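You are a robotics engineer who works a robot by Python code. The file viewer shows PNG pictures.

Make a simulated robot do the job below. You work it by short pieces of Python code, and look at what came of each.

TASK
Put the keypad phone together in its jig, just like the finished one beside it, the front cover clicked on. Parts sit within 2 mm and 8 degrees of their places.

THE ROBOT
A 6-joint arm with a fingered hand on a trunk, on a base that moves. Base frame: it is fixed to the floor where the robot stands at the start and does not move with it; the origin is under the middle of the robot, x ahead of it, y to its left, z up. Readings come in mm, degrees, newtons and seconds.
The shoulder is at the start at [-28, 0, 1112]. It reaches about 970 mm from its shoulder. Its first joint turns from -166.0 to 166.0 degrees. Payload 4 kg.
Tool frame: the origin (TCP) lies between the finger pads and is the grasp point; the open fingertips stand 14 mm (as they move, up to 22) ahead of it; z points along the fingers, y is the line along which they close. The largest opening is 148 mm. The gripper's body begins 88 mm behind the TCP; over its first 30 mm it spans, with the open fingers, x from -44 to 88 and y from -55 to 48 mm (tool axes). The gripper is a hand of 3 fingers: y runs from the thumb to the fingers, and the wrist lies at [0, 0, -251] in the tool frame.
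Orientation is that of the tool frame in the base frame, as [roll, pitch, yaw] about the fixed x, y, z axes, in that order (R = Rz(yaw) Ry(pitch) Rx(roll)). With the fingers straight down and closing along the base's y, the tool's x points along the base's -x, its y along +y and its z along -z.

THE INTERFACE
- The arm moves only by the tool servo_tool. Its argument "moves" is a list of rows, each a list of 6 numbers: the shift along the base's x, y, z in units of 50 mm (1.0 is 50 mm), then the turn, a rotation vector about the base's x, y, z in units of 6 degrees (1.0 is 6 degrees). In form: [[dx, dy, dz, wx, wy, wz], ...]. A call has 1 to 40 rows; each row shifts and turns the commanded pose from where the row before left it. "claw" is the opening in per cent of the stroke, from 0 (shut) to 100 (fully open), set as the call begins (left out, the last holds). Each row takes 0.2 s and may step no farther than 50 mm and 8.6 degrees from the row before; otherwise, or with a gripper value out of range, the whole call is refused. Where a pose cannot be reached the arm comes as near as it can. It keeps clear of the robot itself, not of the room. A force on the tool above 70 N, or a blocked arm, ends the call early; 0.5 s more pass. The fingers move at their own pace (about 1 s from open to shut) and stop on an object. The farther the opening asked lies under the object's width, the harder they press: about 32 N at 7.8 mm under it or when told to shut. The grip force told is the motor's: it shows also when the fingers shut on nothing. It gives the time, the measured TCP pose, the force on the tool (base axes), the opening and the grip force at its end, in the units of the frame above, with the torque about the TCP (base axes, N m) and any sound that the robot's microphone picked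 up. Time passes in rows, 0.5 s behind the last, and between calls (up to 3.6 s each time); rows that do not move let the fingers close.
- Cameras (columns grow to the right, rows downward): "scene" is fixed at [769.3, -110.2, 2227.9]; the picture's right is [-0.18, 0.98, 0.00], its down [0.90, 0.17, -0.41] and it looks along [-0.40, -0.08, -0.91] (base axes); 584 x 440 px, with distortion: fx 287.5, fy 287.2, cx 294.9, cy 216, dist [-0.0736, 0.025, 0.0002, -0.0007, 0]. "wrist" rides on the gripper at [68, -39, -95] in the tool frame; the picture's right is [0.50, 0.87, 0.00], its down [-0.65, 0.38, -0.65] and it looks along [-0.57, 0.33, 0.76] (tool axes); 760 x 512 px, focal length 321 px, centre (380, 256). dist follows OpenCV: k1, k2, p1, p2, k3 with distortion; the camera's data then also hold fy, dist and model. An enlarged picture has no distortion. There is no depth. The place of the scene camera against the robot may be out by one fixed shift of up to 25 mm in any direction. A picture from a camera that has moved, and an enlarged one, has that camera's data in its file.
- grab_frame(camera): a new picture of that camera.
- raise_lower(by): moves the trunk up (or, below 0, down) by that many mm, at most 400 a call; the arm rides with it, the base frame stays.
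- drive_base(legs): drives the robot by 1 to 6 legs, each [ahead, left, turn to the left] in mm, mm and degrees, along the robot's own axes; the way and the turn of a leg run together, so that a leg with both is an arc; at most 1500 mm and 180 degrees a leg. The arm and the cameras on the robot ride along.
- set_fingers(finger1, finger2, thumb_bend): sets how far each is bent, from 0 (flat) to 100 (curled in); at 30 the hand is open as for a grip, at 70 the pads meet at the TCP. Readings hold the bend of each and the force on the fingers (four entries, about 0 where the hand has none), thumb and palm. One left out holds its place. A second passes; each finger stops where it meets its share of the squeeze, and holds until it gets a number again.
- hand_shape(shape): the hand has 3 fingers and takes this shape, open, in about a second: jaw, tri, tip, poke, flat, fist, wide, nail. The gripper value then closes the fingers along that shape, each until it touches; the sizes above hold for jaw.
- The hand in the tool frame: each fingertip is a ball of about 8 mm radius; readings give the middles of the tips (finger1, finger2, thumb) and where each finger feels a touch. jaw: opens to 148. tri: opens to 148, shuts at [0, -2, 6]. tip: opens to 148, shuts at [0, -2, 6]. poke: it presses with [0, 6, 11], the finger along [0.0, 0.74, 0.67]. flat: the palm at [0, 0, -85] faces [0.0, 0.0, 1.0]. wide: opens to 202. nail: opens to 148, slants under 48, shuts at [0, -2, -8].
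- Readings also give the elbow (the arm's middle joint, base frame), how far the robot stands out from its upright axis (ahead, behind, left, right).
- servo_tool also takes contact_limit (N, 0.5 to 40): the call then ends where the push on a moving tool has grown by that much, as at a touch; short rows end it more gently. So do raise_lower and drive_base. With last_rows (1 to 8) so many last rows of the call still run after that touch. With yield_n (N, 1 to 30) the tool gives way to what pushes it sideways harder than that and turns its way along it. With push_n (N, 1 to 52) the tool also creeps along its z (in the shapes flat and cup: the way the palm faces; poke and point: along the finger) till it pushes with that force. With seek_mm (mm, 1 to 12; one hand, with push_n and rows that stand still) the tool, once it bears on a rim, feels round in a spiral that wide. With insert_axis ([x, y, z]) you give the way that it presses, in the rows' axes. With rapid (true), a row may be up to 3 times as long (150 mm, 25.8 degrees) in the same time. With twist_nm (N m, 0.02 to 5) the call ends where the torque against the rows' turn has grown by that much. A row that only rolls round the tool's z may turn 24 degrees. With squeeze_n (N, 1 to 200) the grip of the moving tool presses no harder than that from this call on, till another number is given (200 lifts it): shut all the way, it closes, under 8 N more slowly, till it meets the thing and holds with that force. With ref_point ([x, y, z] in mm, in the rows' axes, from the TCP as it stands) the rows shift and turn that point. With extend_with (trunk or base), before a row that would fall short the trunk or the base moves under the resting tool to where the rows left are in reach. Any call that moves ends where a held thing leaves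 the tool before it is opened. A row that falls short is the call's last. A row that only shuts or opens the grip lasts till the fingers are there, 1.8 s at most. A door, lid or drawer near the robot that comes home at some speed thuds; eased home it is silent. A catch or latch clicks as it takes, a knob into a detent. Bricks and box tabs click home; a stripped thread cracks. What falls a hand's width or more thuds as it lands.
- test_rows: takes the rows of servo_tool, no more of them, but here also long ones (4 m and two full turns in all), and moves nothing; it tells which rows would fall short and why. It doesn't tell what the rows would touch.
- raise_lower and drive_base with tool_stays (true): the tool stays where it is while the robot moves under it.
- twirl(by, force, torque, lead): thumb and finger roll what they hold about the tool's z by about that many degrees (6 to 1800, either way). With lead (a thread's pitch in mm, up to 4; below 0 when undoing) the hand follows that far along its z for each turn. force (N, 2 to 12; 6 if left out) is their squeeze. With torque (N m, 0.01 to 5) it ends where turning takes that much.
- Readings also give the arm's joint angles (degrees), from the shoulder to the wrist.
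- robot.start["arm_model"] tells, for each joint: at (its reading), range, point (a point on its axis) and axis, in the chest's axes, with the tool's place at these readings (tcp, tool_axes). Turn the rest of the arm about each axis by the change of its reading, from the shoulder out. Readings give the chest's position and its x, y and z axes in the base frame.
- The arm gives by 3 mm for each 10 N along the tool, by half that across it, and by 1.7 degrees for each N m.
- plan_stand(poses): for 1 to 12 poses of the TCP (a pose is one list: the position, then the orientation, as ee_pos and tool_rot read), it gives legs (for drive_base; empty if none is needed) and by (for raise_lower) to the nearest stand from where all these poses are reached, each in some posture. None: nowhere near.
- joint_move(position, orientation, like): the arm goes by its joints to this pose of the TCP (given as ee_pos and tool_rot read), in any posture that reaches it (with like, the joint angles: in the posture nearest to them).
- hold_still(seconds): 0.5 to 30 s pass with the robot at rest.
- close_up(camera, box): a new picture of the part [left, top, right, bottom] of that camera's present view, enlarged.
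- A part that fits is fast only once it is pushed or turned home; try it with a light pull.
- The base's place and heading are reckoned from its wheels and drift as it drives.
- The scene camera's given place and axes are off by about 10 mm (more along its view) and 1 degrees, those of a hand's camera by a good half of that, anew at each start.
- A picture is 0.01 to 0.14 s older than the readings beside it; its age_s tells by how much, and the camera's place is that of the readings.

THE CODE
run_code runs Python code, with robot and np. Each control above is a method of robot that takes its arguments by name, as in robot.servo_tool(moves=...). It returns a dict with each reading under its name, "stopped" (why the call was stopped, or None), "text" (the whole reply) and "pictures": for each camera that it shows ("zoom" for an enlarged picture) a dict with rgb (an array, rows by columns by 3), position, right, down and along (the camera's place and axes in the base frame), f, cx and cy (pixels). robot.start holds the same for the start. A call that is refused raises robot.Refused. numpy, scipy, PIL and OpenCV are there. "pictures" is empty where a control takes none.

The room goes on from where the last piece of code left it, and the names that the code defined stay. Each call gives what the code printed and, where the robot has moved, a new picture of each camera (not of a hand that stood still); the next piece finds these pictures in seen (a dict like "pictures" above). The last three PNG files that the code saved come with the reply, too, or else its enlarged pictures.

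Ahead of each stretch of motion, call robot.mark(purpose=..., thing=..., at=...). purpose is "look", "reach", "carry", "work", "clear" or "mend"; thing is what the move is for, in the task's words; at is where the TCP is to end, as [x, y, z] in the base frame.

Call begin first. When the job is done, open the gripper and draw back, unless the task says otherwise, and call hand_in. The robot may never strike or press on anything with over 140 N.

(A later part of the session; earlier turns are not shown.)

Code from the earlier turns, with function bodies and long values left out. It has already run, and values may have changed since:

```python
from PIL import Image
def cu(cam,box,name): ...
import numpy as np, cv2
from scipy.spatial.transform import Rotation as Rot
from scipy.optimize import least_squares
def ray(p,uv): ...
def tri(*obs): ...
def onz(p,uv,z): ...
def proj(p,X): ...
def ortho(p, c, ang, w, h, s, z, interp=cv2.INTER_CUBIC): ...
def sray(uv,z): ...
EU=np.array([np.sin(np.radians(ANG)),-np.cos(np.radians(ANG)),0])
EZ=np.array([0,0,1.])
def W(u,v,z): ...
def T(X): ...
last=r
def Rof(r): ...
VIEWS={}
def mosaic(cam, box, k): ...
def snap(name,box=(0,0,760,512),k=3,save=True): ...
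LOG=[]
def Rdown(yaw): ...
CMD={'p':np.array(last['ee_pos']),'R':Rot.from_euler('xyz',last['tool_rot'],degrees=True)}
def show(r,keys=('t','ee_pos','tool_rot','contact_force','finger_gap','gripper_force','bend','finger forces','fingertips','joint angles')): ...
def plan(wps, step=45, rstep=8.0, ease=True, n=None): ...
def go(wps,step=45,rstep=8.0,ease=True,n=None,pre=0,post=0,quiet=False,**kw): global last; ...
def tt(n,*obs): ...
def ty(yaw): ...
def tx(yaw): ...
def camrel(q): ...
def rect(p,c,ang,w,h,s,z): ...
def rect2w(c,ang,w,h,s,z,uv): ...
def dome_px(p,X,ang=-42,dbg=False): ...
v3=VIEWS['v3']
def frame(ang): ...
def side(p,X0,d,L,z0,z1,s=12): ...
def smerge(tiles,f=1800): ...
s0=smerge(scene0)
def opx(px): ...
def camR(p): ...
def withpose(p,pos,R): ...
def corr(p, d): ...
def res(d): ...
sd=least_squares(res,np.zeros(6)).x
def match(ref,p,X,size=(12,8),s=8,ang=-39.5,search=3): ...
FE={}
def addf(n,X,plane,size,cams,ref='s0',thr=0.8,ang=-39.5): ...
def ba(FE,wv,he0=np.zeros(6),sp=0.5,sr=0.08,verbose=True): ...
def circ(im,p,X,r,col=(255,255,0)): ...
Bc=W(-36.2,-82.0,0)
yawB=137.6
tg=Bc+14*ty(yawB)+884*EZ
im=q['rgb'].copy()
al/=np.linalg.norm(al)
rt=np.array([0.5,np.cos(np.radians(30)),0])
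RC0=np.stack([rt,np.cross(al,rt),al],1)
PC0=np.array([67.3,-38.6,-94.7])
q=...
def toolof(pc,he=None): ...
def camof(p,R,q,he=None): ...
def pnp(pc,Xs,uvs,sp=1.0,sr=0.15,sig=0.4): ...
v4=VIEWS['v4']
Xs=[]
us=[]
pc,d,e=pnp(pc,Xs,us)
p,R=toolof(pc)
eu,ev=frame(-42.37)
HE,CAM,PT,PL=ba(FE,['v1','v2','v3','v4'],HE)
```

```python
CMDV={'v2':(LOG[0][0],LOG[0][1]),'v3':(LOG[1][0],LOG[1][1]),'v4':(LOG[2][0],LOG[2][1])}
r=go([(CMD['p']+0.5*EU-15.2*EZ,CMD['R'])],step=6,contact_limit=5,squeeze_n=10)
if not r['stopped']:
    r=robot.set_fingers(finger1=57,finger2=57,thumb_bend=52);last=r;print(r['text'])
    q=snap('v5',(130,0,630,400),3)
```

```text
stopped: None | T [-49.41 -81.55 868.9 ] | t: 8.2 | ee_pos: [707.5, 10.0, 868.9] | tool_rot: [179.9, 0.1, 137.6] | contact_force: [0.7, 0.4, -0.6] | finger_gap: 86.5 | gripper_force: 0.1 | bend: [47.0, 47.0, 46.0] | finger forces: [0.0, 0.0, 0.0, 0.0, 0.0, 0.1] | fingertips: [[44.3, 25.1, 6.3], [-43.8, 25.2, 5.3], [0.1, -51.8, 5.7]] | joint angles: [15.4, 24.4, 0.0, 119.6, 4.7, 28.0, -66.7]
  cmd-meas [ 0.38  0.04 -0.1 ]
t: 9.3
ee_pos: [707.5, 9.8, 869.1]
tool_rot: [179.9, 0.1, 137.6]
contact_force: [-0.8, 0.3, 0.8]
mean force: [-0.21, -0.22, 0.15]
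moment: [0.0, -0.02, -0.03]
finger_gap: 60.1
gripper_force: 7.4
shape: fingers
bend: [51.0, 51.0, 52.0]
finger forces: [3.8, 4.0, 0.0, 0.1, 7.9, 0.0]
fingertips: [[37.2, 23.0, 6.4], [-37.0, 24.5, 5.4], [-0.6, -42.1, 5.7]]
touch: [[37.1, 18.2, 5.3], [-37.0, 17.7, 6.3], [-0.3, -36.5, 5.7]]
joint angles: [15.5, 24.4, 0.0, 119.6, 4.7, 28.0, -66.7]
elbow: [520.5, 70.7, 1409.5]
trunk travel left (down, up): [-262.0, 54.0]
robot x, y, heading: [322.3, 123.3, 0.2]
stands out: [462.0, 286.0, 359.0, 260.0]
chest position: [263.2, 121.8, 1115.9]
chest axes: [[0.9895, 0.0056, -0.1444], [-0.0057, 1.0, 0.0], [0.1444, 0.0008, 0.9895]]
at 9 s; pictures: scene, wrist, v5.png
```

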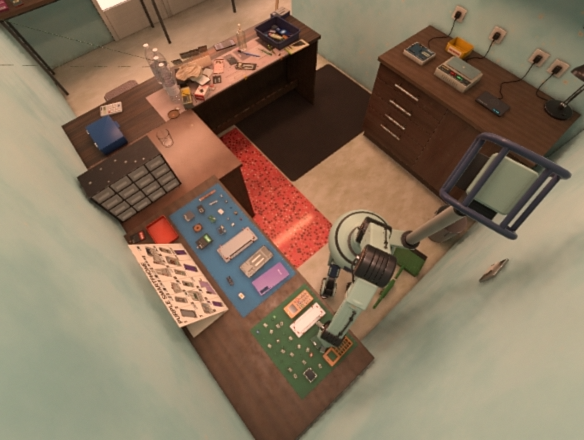

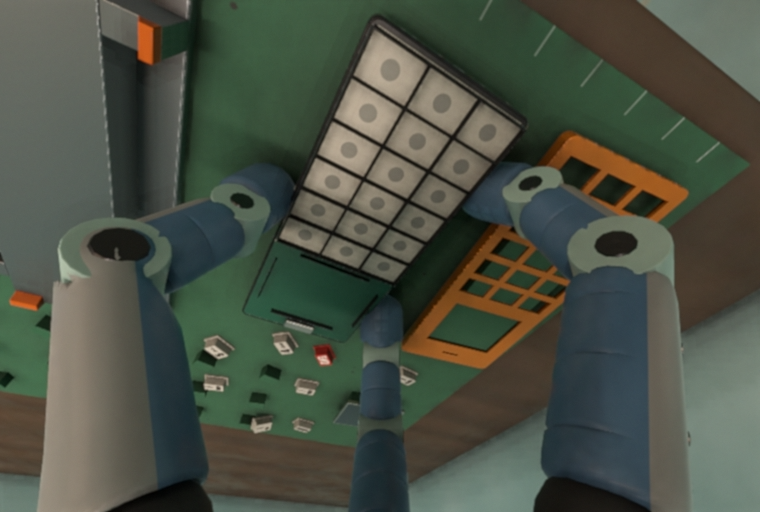

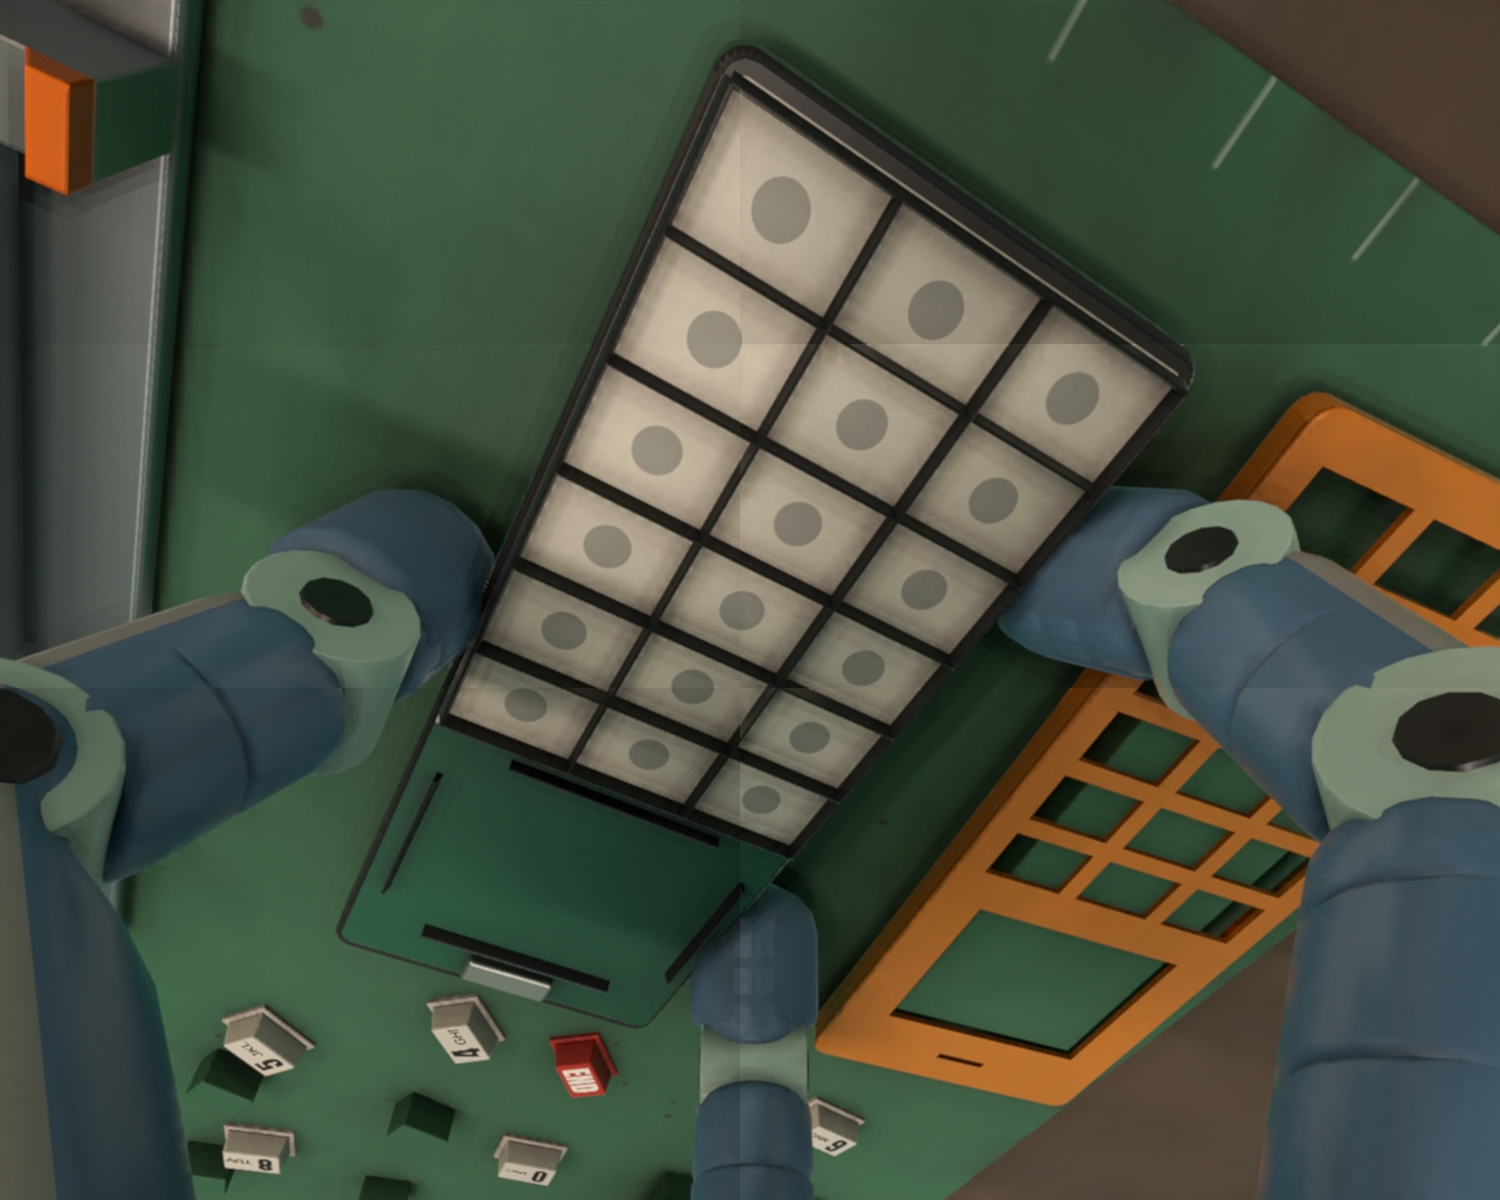

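```python
def nomcam(p,R,q): return withpose(q,p+R@PC0,R@RC0)
CMDV['v5']=(CMD['p'].copy(),CMD['R'])
RAW={n:VIEWS[n] for n in VIEWS}
for n,(p,R) in CMDV.items(): VIEWS[n]=nomcam(p,R.as_matrix(),RAW[n])
v5=VIEWS['v5'];pc=corr(v5,HE)
for n in FE:
    if n[0]!='d' and 'v4' in FE[n]['obs']:
        m=match(CAM['v4'],pc,PT[n],(8,6) if n[0]=='k' else (5,5))
        if m and m[1]>0.85: FE[n]['obs']['v5']=m[0]+(FE[n]['obs']['v4']-proj(CAM['v4'],PT[n]))
print(sum('v5' in f['obs'] for f in FE.values()))
HE,CAM,PT,PL=ba(FE,['v1','v2','v3','v4','v5'],HE,sp=0.5)
def tt2(n,**o):
    X,e=tri(*[(CAM[k],u) for k,u in o.items()]);print(n,T(X),e);return X
tt2('plat BR',v1=(1242,573),v2=(806,173))
tt2('screw',v1=(1265,603),v2=(878,204))
tt2('arm',v1=(1166,595),v2=(737,247))
tt2('arm',v1=(784,732),v2=(463,568))
Jc=W(57,-64,0)
ims=[ortho(CAM[n],Jc,-38.8,76,170,6,866) for n in ('s0','v1','v2')]
Image.fromarray(np.hstack(ims)).save('o.png')
```

```text
6
he [ 1.82 -2.47 -2.19 -0.05  0.16  0.77] +- [3.39 3.8  4.04 0.05 0.35 0.4 ]
scene [ 2.71 -5.31 10.46 -0.03 -0.61 -0.23]
v1 [-0.19 -0.27 -0.06  0.01  0.09  0.08]
v2 [ 0.62  0.28  0.2  -0.04 -0.05  0.  ]
v3 [-0.23  0.24 -0.16  0.05 -0.04 -0.08]
v4 [ 0.02  0.01  0.15 -0.02  0.01  0.01]
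v5 [-0.   -0.32 -0.15  0.01  0.   -0.01]
{'dome': np.float64(866.51), 'fin': np.float64(864.9), 'klow': np.float64(856.75), 'kup': np.float64(864.71), 'mat': np.float64(850.5)} rms 0.37621099976340105 0.14506944592464305
plat BR [  79.27 -135.63  872.59] [0.0, 0.0]
screw [  60.08 -142.32  857.62] [0.0, 0.0]
arm [  79.62 -116.08  871.73] [0.2, 0.2]
arm [ 76.79  -9.68 871.22] [0.1, 0.1]
at 9 s; pictures: o.png
```

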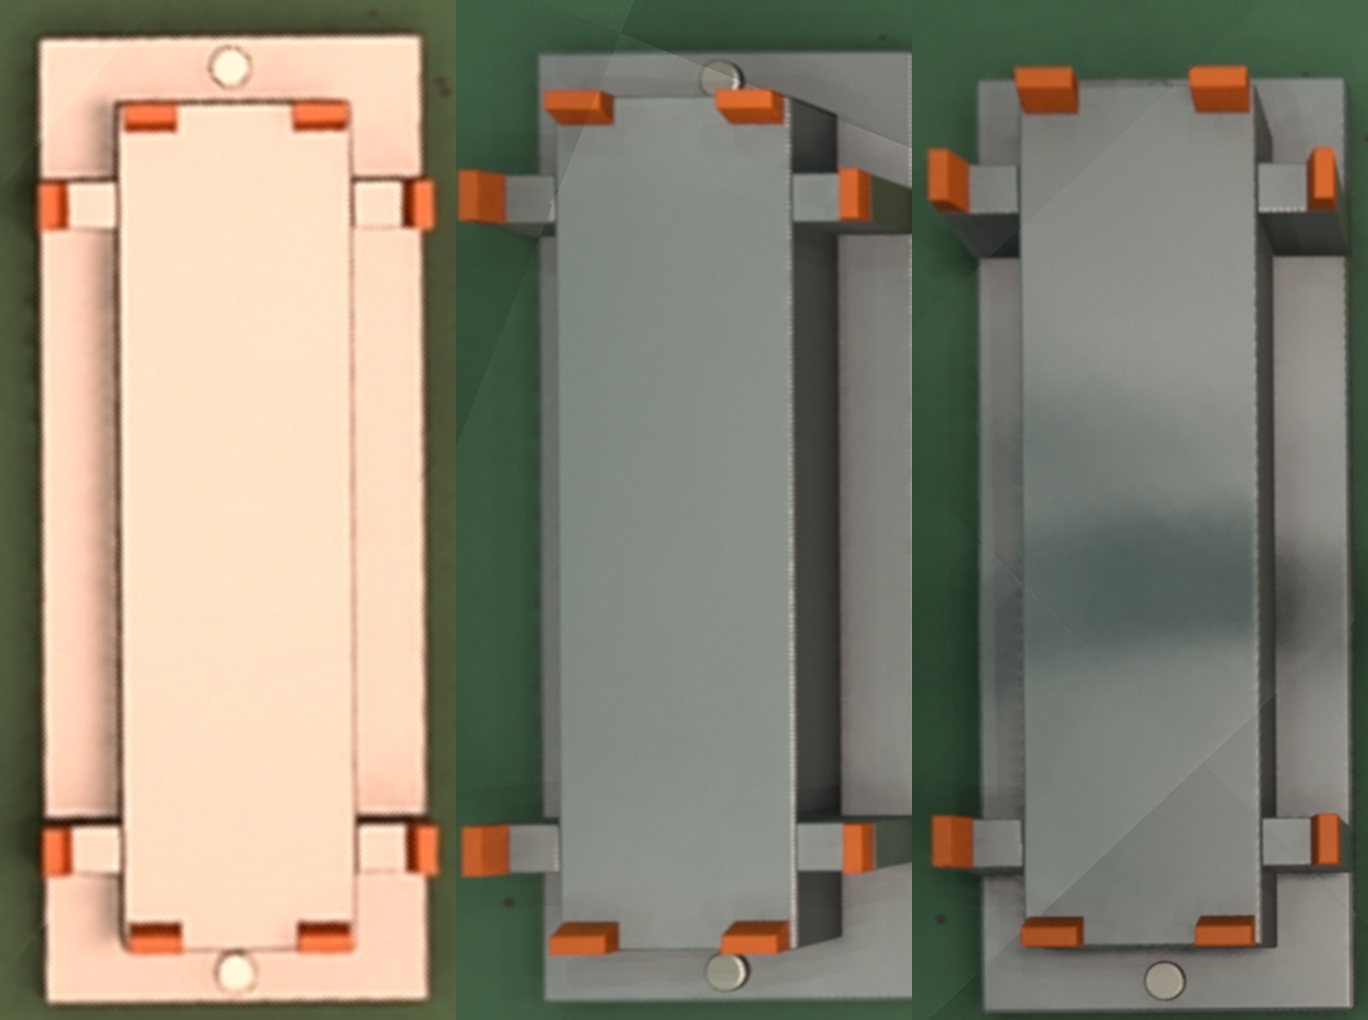

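```python
Jc=W(58,-64,0)
ims=[ortho(CAM[n],Jc,-38.3,72,150,8,872.2) for n in ('s0','v1','v2')]
Image.fromarray(np.hstack(ims)).save('o.png')
```

```text
at 9 s; pictures: o.png
```

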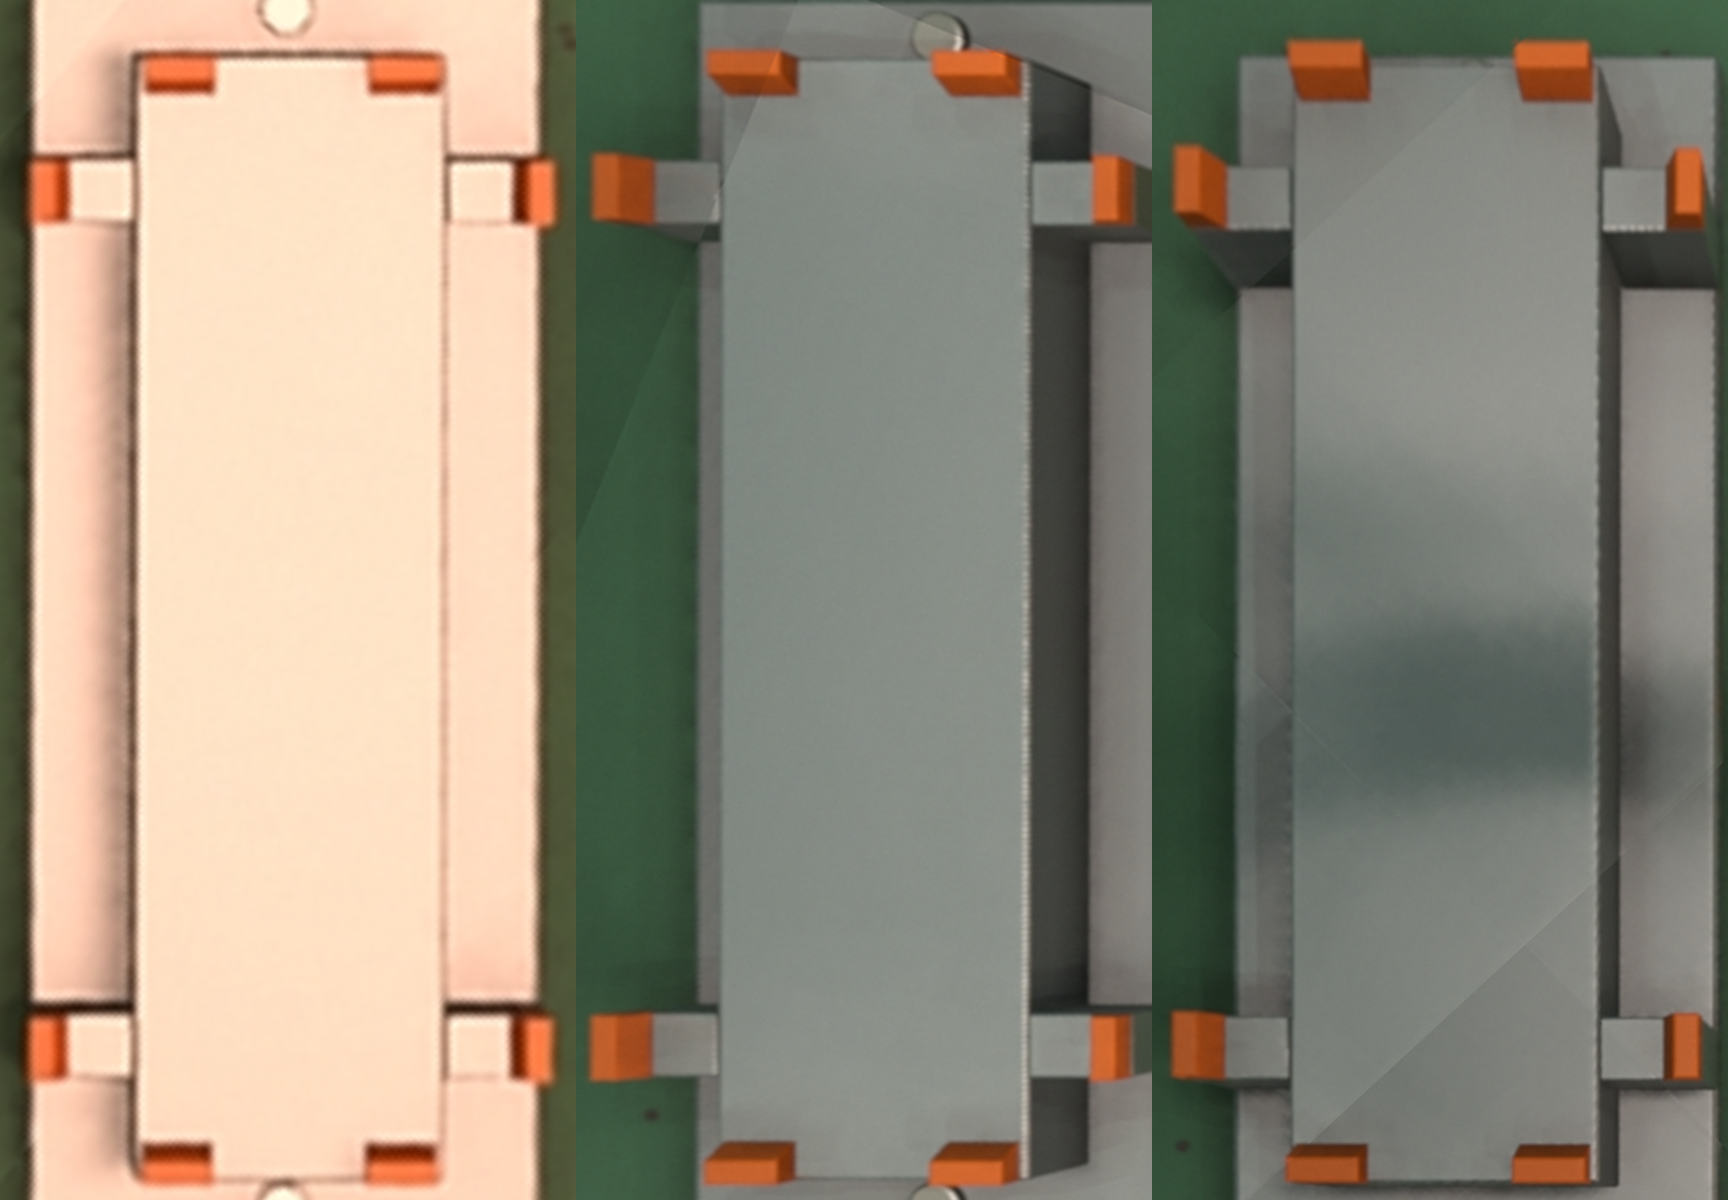

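```python
eu,ev=frame(-38.3);Jn=Jc+0.35*eu-2.25*ev;Jn[2]=871.0;JA=-38.5
def Rz(a): return Rot.from_euler('z',a,degrees=True).as_matrix()
def RB(ang): return Rz(ang-90)   # columns: right, up, z
def domeL(r_,c_): return np.array([(c_-1)*17.0,-24.9+(2.5-r_)*12.5,0])
def fit_body(pc,c0,ang,cells=None,free=True):
    c=np.array(c0,float);R=RB(ang)
    for it in range(2):
        L=[];U=[]
        for r_ in range(6):
            for c_ in range(3):
                if cells is not None and (r_,c_) not in cells: continue
                d=dome_px(pc,c+R@domeL(r_,c_),ang)
                if d: L.append(domeL(r_,c_));U.append(d[0])
        L=np.array(L);U=np.array(U)
        f=lambda x:(proj(pc,x[:3]+L@(Rot.from_rotvec(np.radians(x[3:])).as_matrix()@RB(ang)).T)-U).ravel()
        s=least_squares(f,np.r_[c,0,0,0],loss='soft_l1',f_scale=0.4);c=s.x[:3];R=Rot.from_rotvec(np.radians(s.x[3:])).as_matrix()@RB(ang)
    print('body',len(L),'rms',np.sqrt(np.mean(s.fun**2)),T(c),'tilt',s.x[3:5],'ang',ang+s.x[5])
    return c,R
pc=camof(CMD['p'],CMD['R'].as_matrix(),v5)
eu,ev=frame(-42.3);c0=onz(pc,(742,610),866.5)-RB(-42.3)@domeL(2,1)
cB,RBd=fit_body(pc,c0,-42.3)
def ortho3(p,c,R,w,h,s,dz=0):
    U,V=np.meshgrid((np.arange(int(w*s))-w*s/2)/s,(np.arange(int(h*s))-h*s/2)/s)
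    X=c+dz*R[:,2]+U[...,None]*R[:,0]-V[...,None]*R[:,1]
    m=proj(p,X).astype(np.float32);return cv2.remap(p['rgb'],m[...,0],m[...,1],cv2.INTER_CUBIC)
def gam(im,g=0.6): return (255*(im/255.)**g).astype(np.uint8)
Image.fromarray(np.hstack([gam(ortho3(pc,cB,RBd,70,140,9,dz)) for dz in (0,-1)])).save('o.png')
```

```text
body 17 rms 0.06728627755696855 [-40.42 -82.49 866.85] tilt [-0.46  0.43] ang -42.38604619967775
at 9 s; pictures: o.png
```

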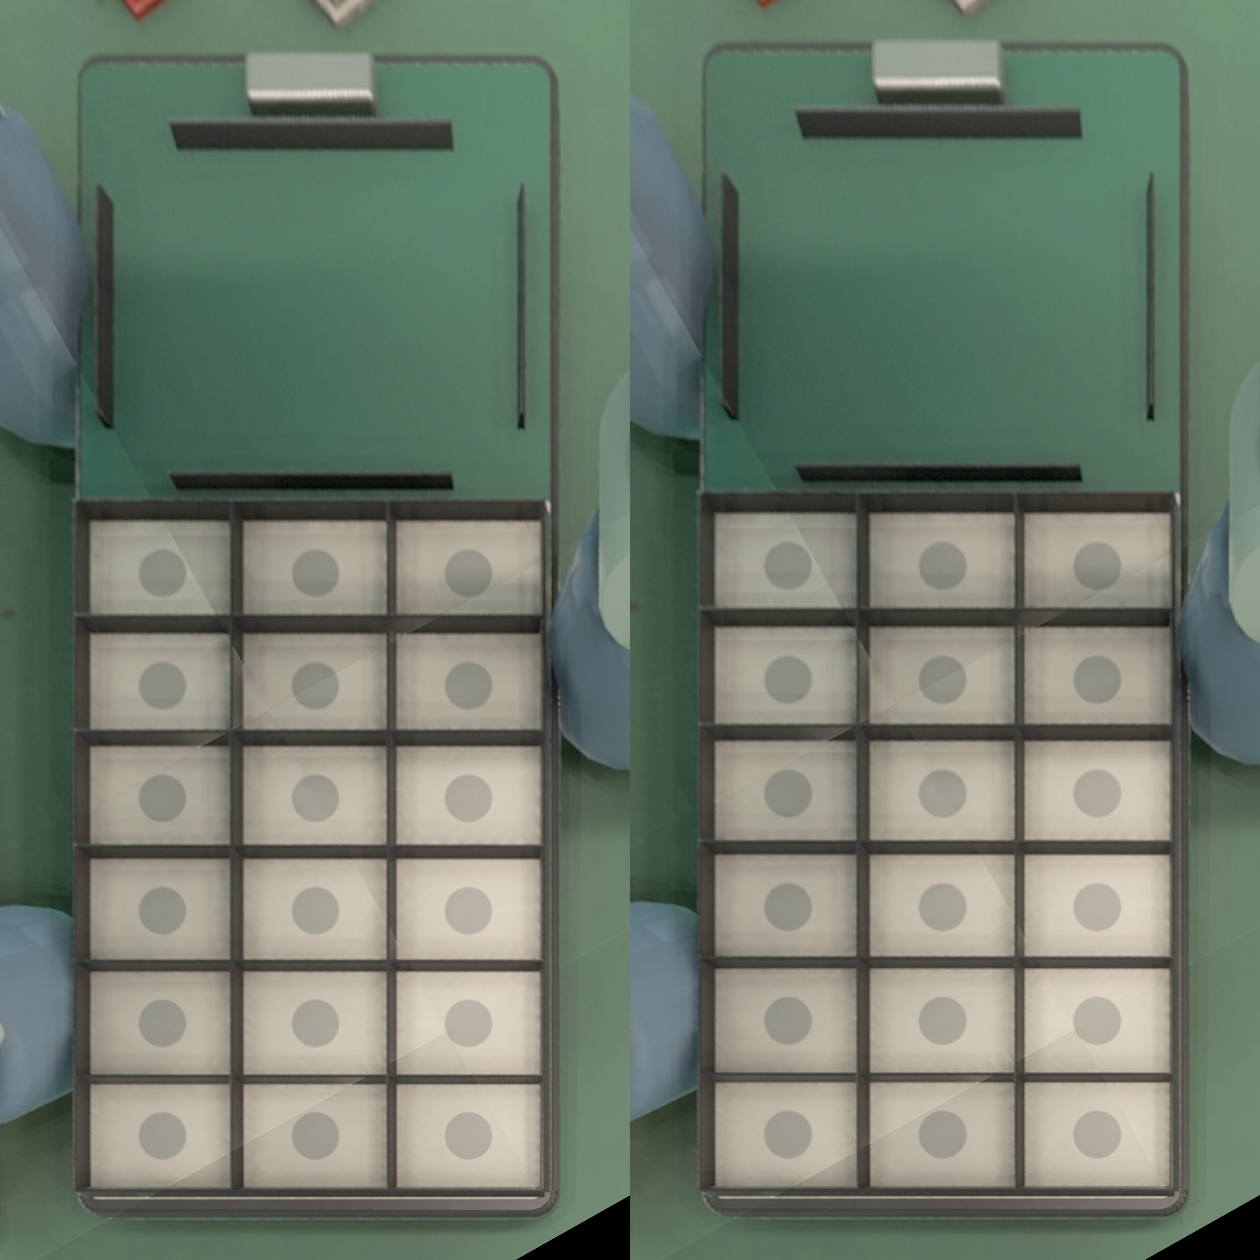

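```python
Rt=CMD['R'].as_matrix();inP=Rt.T@(cB-CMD['p']);inR=Rt.T@RBd
print(inP)
def hand_for(c,Robj,inP,inR):
    R=Robj@inR.T;return c-R@inP,Rot.from_matrix(R)
pT,RT=hand_for(Jn+8*EZ,RB(JA),inP,inR);print(T(pT),RT.as_euler('xyz',degrees=True))
robot.mark(purpose='carry',thing='phone body',at=list(pT))
p0=CMD['p'].copy();d=pT-p0;d[2]=0
r=go([(p0+20*EZ,CMD['R']),(p0+34*EZ+0.15*d,CMD['R']),(pT+22*EZ-0.15*d,RT),(pT+10*EZ,RT)],step=18)
def wsnap(name,box=(130,0,630,400),k=3,save=True):
    q=snap(name,box,k,save);RAW[name]=q;CMDV[name]=(CMD['p'].copy(),CMD['R']);VIEWS[name]=nomcam(CMD['p'],CMD['R'].as_matrix(),q)
    return corr(VIEWS[name],HE)
pc=wsnap('v6')
```

```text
[ 0.73 -9.31  1.95]
[ 49.09 -65.67 881.05] [179.37   0.01 141.49]
stopped: None | T [ 47.46 -66.37 890.8 ] | t: 11.7 | ee_pos: [657.6, -74.4, 890.8] | tool_rot: [179.3, 0.0, 141.7] | contact_force: [0.6, 1.0, -0.4] | finger_gap: 60.2 | gripper_force: 8.3 | bend: [50.0, 50.0, 52.0] | finger forces: [3.9, 4.4, 0.0, 0.1, 8.2, 0.0] | fingertips: [[37.2, 23.0, 6.4], [-37.0, 24.5, 5.4], [0.4, -41.1, 5.9]] | joint angles: [29.6, 20.9, 0.0, 122.4, 9.6, 29.7, -89.0]
  >> touch: [[36.8, 18.1, 5.9], [-36.5, 17.8, 5.1], [0.3, -36.2, 6.7]]
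  cmd-meas [-0.5  -1.71  0.25]
at 12 s; pictures: scene, wrist, v6.png
```

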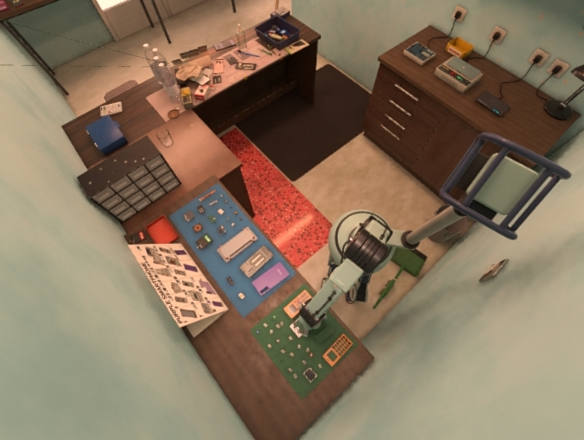

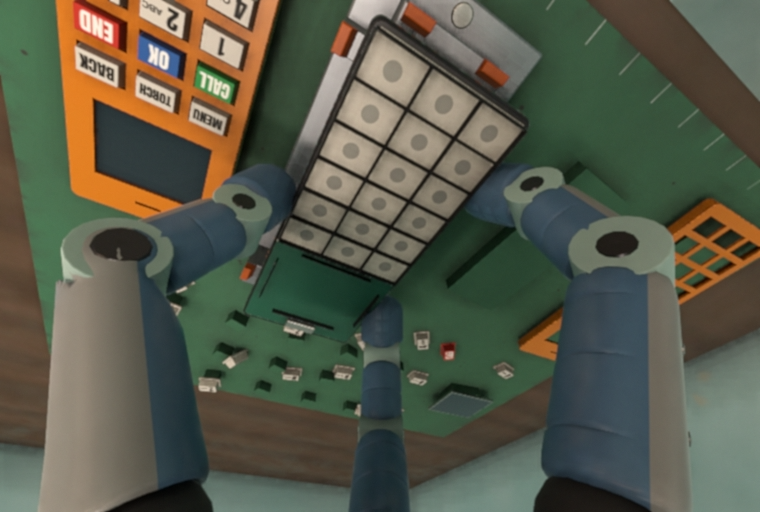

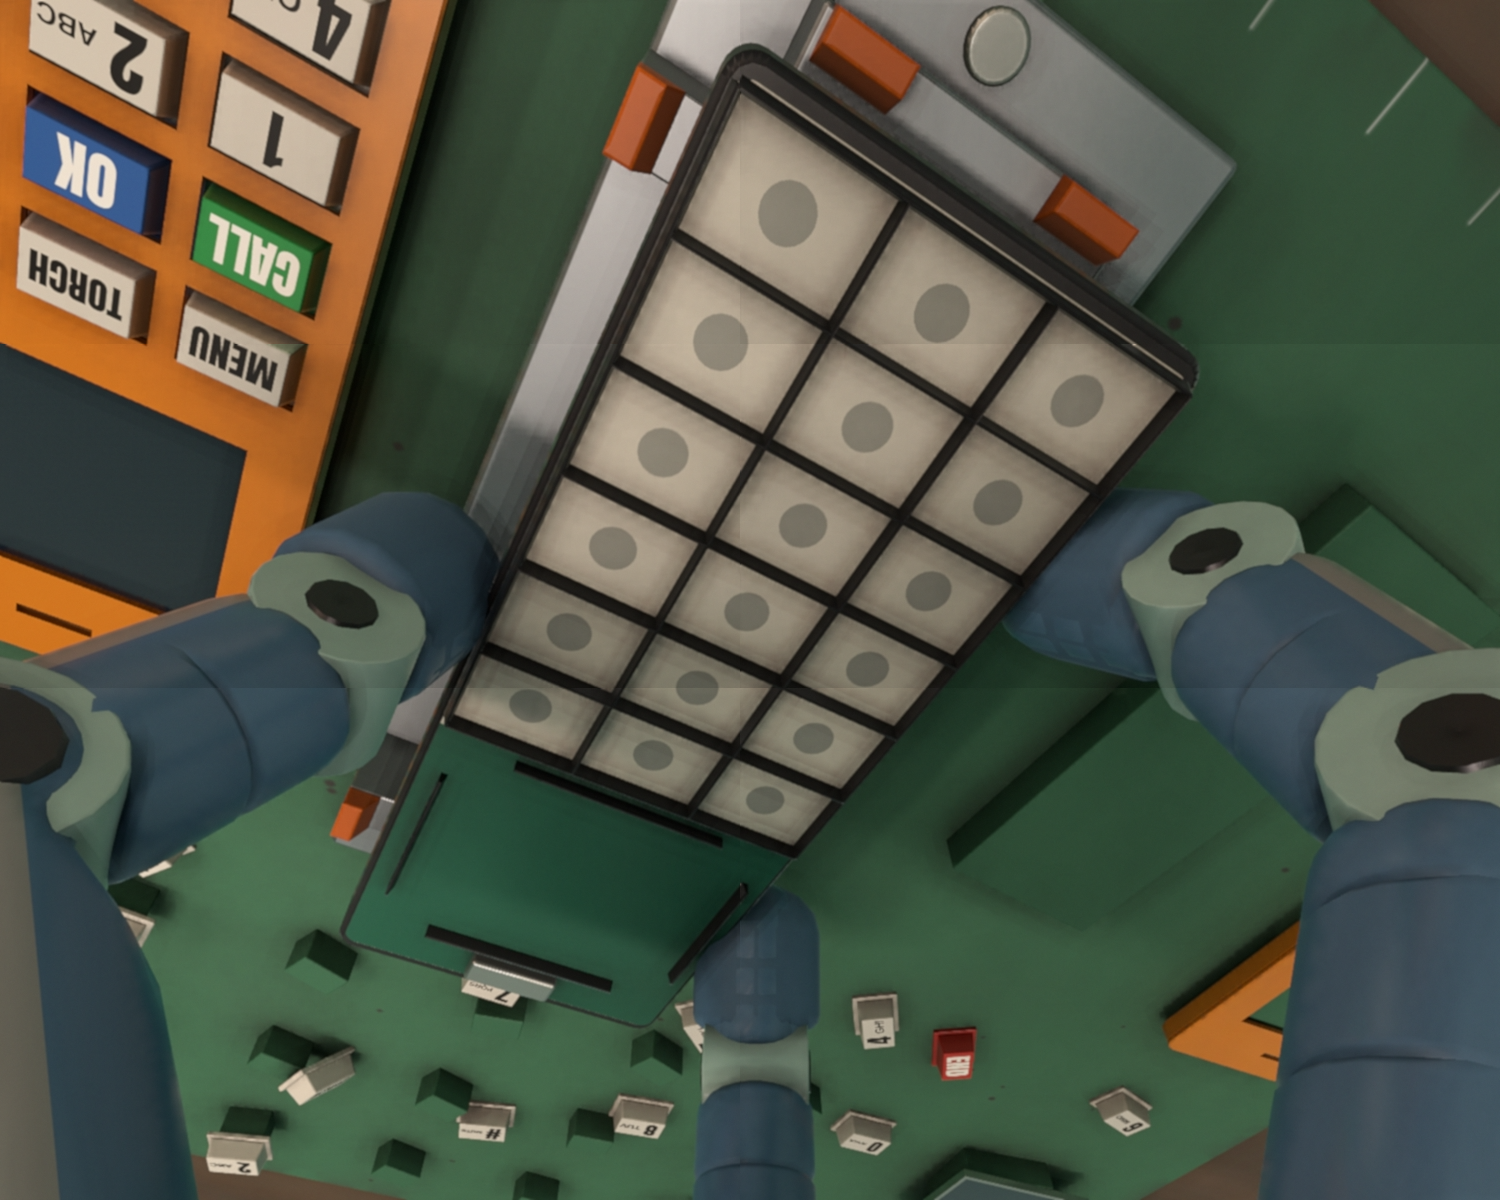

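```python
def locate(name,refs=('v2','v3','v4','v1'),skip=(),thr=0.85,add=True,verbose=True):
    pc=corr(VIEWS[name],HE);Xs=[];us=[];nm=[]
    for n in FE:
        if n[0]=='d' or n in skip or n in GONE: continue
        uv=proj(pc,PT[n]);H_,W_=pc['rgb'].shape[:2]
        if not(0<uv[0]<W_ and 0<uv[1]<H_): continue
        best=None
        for rf in refs:
            if rf in FE[n]['obs'] and rf!=name:
                m=match(CAM[rf],pc,PT[n],{'k':(8,6),'f':(10,6)}.get(n[0],(5,5)),search=2)
                if m and m[1]>thr and (best is None or m[1]>best[1]): best=m
        if best: Xs.append(PT[n]);us.append(best[0]);nm.append(n)
    pc2,d,e=pnp(pc,Xs,us,sp=0.6,sr=0.12,sig=0.6)
    err=np.linalg.norm(proj(pc2,np.array(Xs))-us,axis=1)
    if add:
        for n,u,e_ in zip(nm,us,err):
            if e_<2: FE[n]['obs'][name]=u
    if verbose: print(name,len(nm),nm,'d',d,'rms',round(e,2),'tool-cmd',T(toolof(pc2)[0])-T(CMDV[name][0]))
    CAM[name]=pc2;return pc2
GONE=set()
pc=locate('v6')
c0=CMD['p']+CMD['R'].as_matrix()@inP
cB,RBd=fit_body(pc,c0,JA)
eu,ev=frame(JA);print('off',(cB-Jn)@eu,(cB-Jn)@ev,(cB-Jn)[2]-8)
im=pc['rgb'].copy()
def poly(im,p,X,col=(255,255,0),closed=True): cv2.polylines(im,[np.round(proj(p,np.array(X))*16).astype(np.int32)],closed,col,1,cv2.LINE_AA,4)
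def box(c,R,w,h): return [c+R@np.array([a*w/2,b*h/2,0]) for a,b in((-1,-1),(1,-1),(1,1),(-1,1))]
poly(im,pc,box(Jn,RB(JA),54.9,131.1));poly(im,pc,box(Jn,RB(JA),38,140),(0,255,255))
Image.fromarray(im[:900,300:1300]).save('o.png')
```

```text
v6 16 ['k#', 'k2', 'k8', 'k0', 'k6', 'kEND', 'k4', 't8', 'f00', 'f01', 'f10', 'f11', 'f20', 's0', 's4', 's5'] d [ 0.07  0.2   0.47  0.04  0.16 -0.13] rms 0.13 tool-cmd [-0.57  0.13 -0.27]
body 18 rms 0.05599041085871015 [ 57.23 -66.13 888.58] tilt [-0.07  0.12] ang -38.37791729046792
off -1.1663068662952132 0.13065490364895518 9.58481575463702
at 12 s; pictures: o.png
```

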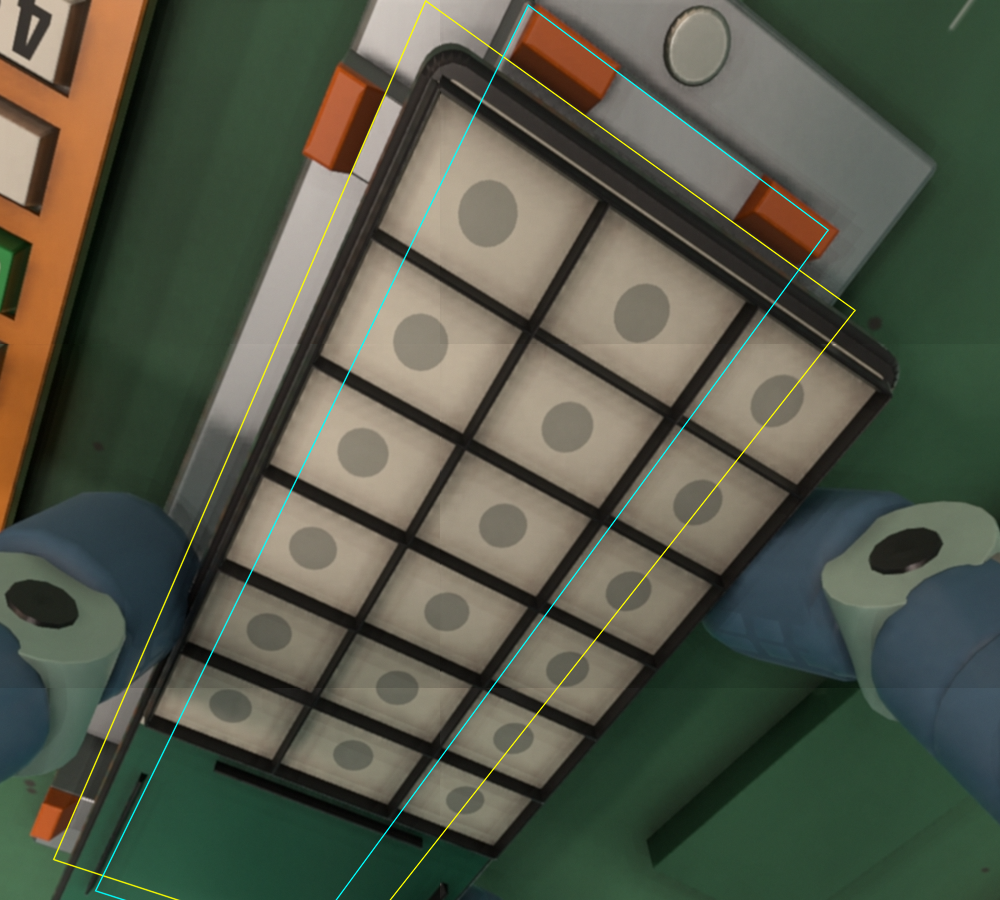

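```python
p0=CMD['p'].copy();sh=1.17*eu-0.13*ev
r=go([(p0+sh-3*EZ,CMD['R']),(p0+sh-10.2*EZ,CMD['R'])],step=3.5,contact_limit=4)
pc=wsnap('v7',save=False);pc=locate('v7',refs=('v6',))
cB,RBd=fit_body(pc,CMD['p']+CMD['R'].as_matrix()@inP,JA)
print('off',(cB-Jn)@eu,(cB-Jn)@ev,(cB-Jn)[2]-8)
```

```text
stopped: None | T [ 49.81 -66.24 881.4 ] | t: 12.8 | ee_pos: [656.2, -76.3, 881.4] | tool_rot: [179.3, 0.0, 141.7] | contact_force: [0.5, 0.8, -0.8] | finger_gap: 60.2 | gripper_force: 8.4 | bend: [50.0, 51.0, 52.0] | finger forces: [3.8, 4.5, 0.1, 0.0, 8.4, 0.0] | fingertips: [[37.2, 23.0, 6.4], [-37.0, 24.5, 5.4], [0.4, -41.1, 5.9]] | joint angles: [29.7, 22.2, 0.0, 122.5, 10.0, 28.3, -89.6]
  >> touch: [[37.9, 17.6, 6.3], [-36.7, 18.4, 6.3], [0.4, -37.0, 6.0]]
  cmd-meas [ 0.07 -0.65 -0.55]
v7 12 ['k#', 'k8', 'k0', 'k6', 'kEND', 'k4', 't8', 'f00', 'f10', 'f20', 's0', 's5'] d [-0.27  0.52  0.52  0.05  0.16 -0.16] rms 0.07 tool-cmd [-0.41  0.53 -0.11]
body 14 rms 0.13939461009707302 [ 58.6  -65.85 878.64] tilt [-0.    0.04] ang -38.357811878301284
off 0.20772960987411446 0.3888179779136863 -0.3552655519641803
at 13 s; pictures: scene, wrist, 080_zoom.png, 081_zoom.png, 082_zoom.png
```

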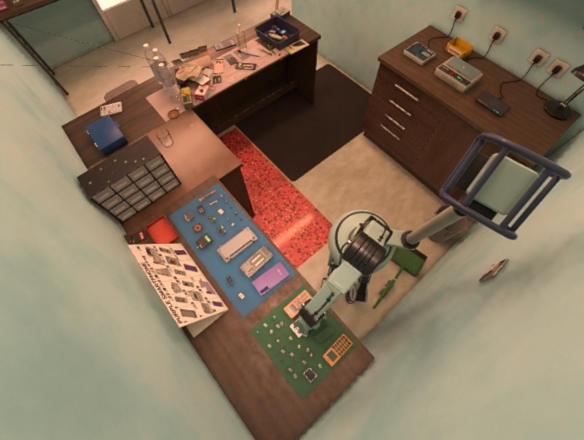

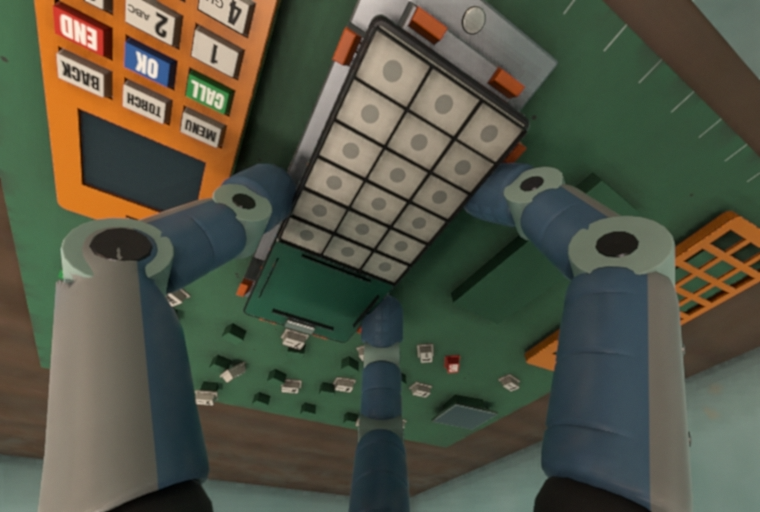

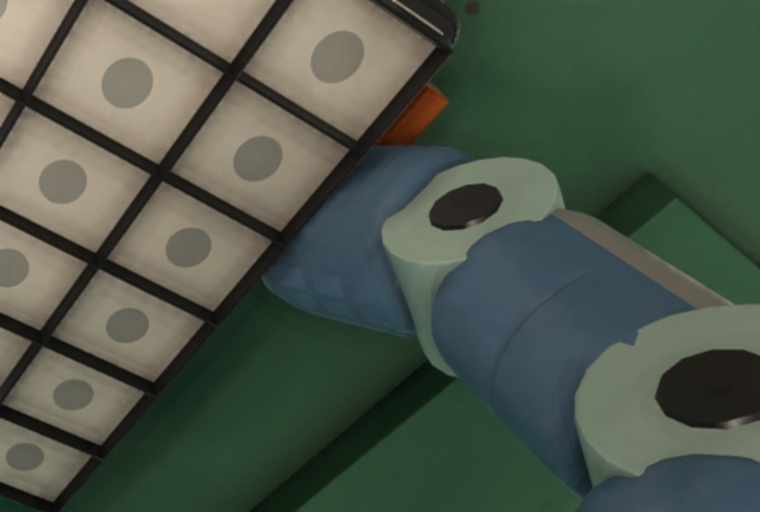

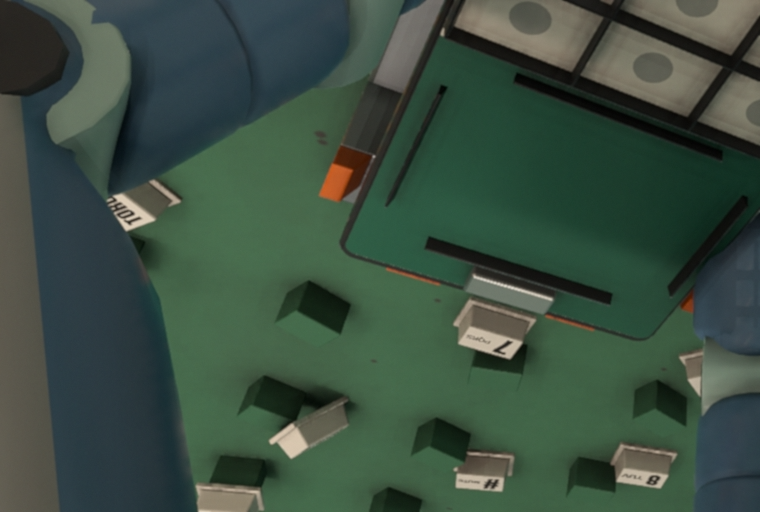

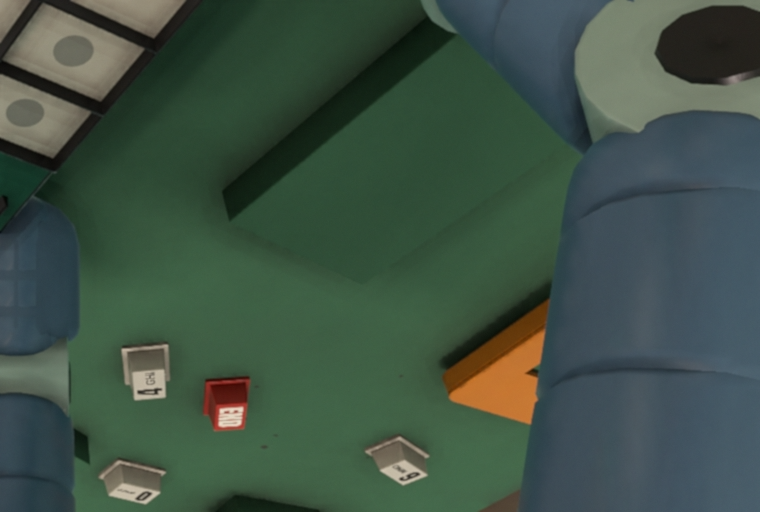

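```python
robot.mark(purpose='clear',thing='phone body',at=list(CMD['p']+25*EZ))
r=robot.set_fingers(finger1=49,finger2=49,thumb_bend=45.5);last=r;show(r)
pc=wsnap('v8',save=True);pc=locate('v8',refs=('v7',))
cB,RBd=fit_body(pc,cB,JA)
print('off',(cB-Jn)@eu,(cB-Jn)@ev,(cB-Jn)[2]-8)
```

```text
stopped: None | T [ 48.93 -66.58 880.3 ] | t: 14.0 | ee_pos: [656.5, -75.4, 880.3] | tool_rot: [179.4, 0.0, 141.6] | contact_force: [0.5, 1.8, -0.6] | finger_gap: 72.8 | gripper_force: 0.3 | bend: [49.0, 49.0, 45.0] | finger forces: [1.5, 0.1, 0.0, 0.0, 0.0, 0.0] | fingertips: [[38.5, 23.6, 6.0], [-40.5, 25.5, 6.3], [-0.2, -54.0, 6.1]] | joint angles: [29.6, 22.2, 0.0, 122.5, 10.0, 28.3, -89.5]
  >> touch: [[39.3, 17.2, 5.8], -, -]
v8 12 ['k#', 'k8', 'k0', 'k6', 'kEND', 'k4', 't8', 'f00', 'f10', 'f20', 's0', 's5'] d [ 0.43  0.56  0.44  0.05  0.13 -0.1 ] rms 0.08 tool-cmd [-0.93  0.18 -0.02]
body 17 rms 0.04259871989273502 [ 59.03 -65.42 878.99] tilt [-0.18  0.44] ang -38.29257909315255
off 0.6444387902506804 0.8062115000897679 -0.0067711281031961335
at 14 s; pictures: scene, wrist, v8.png
```

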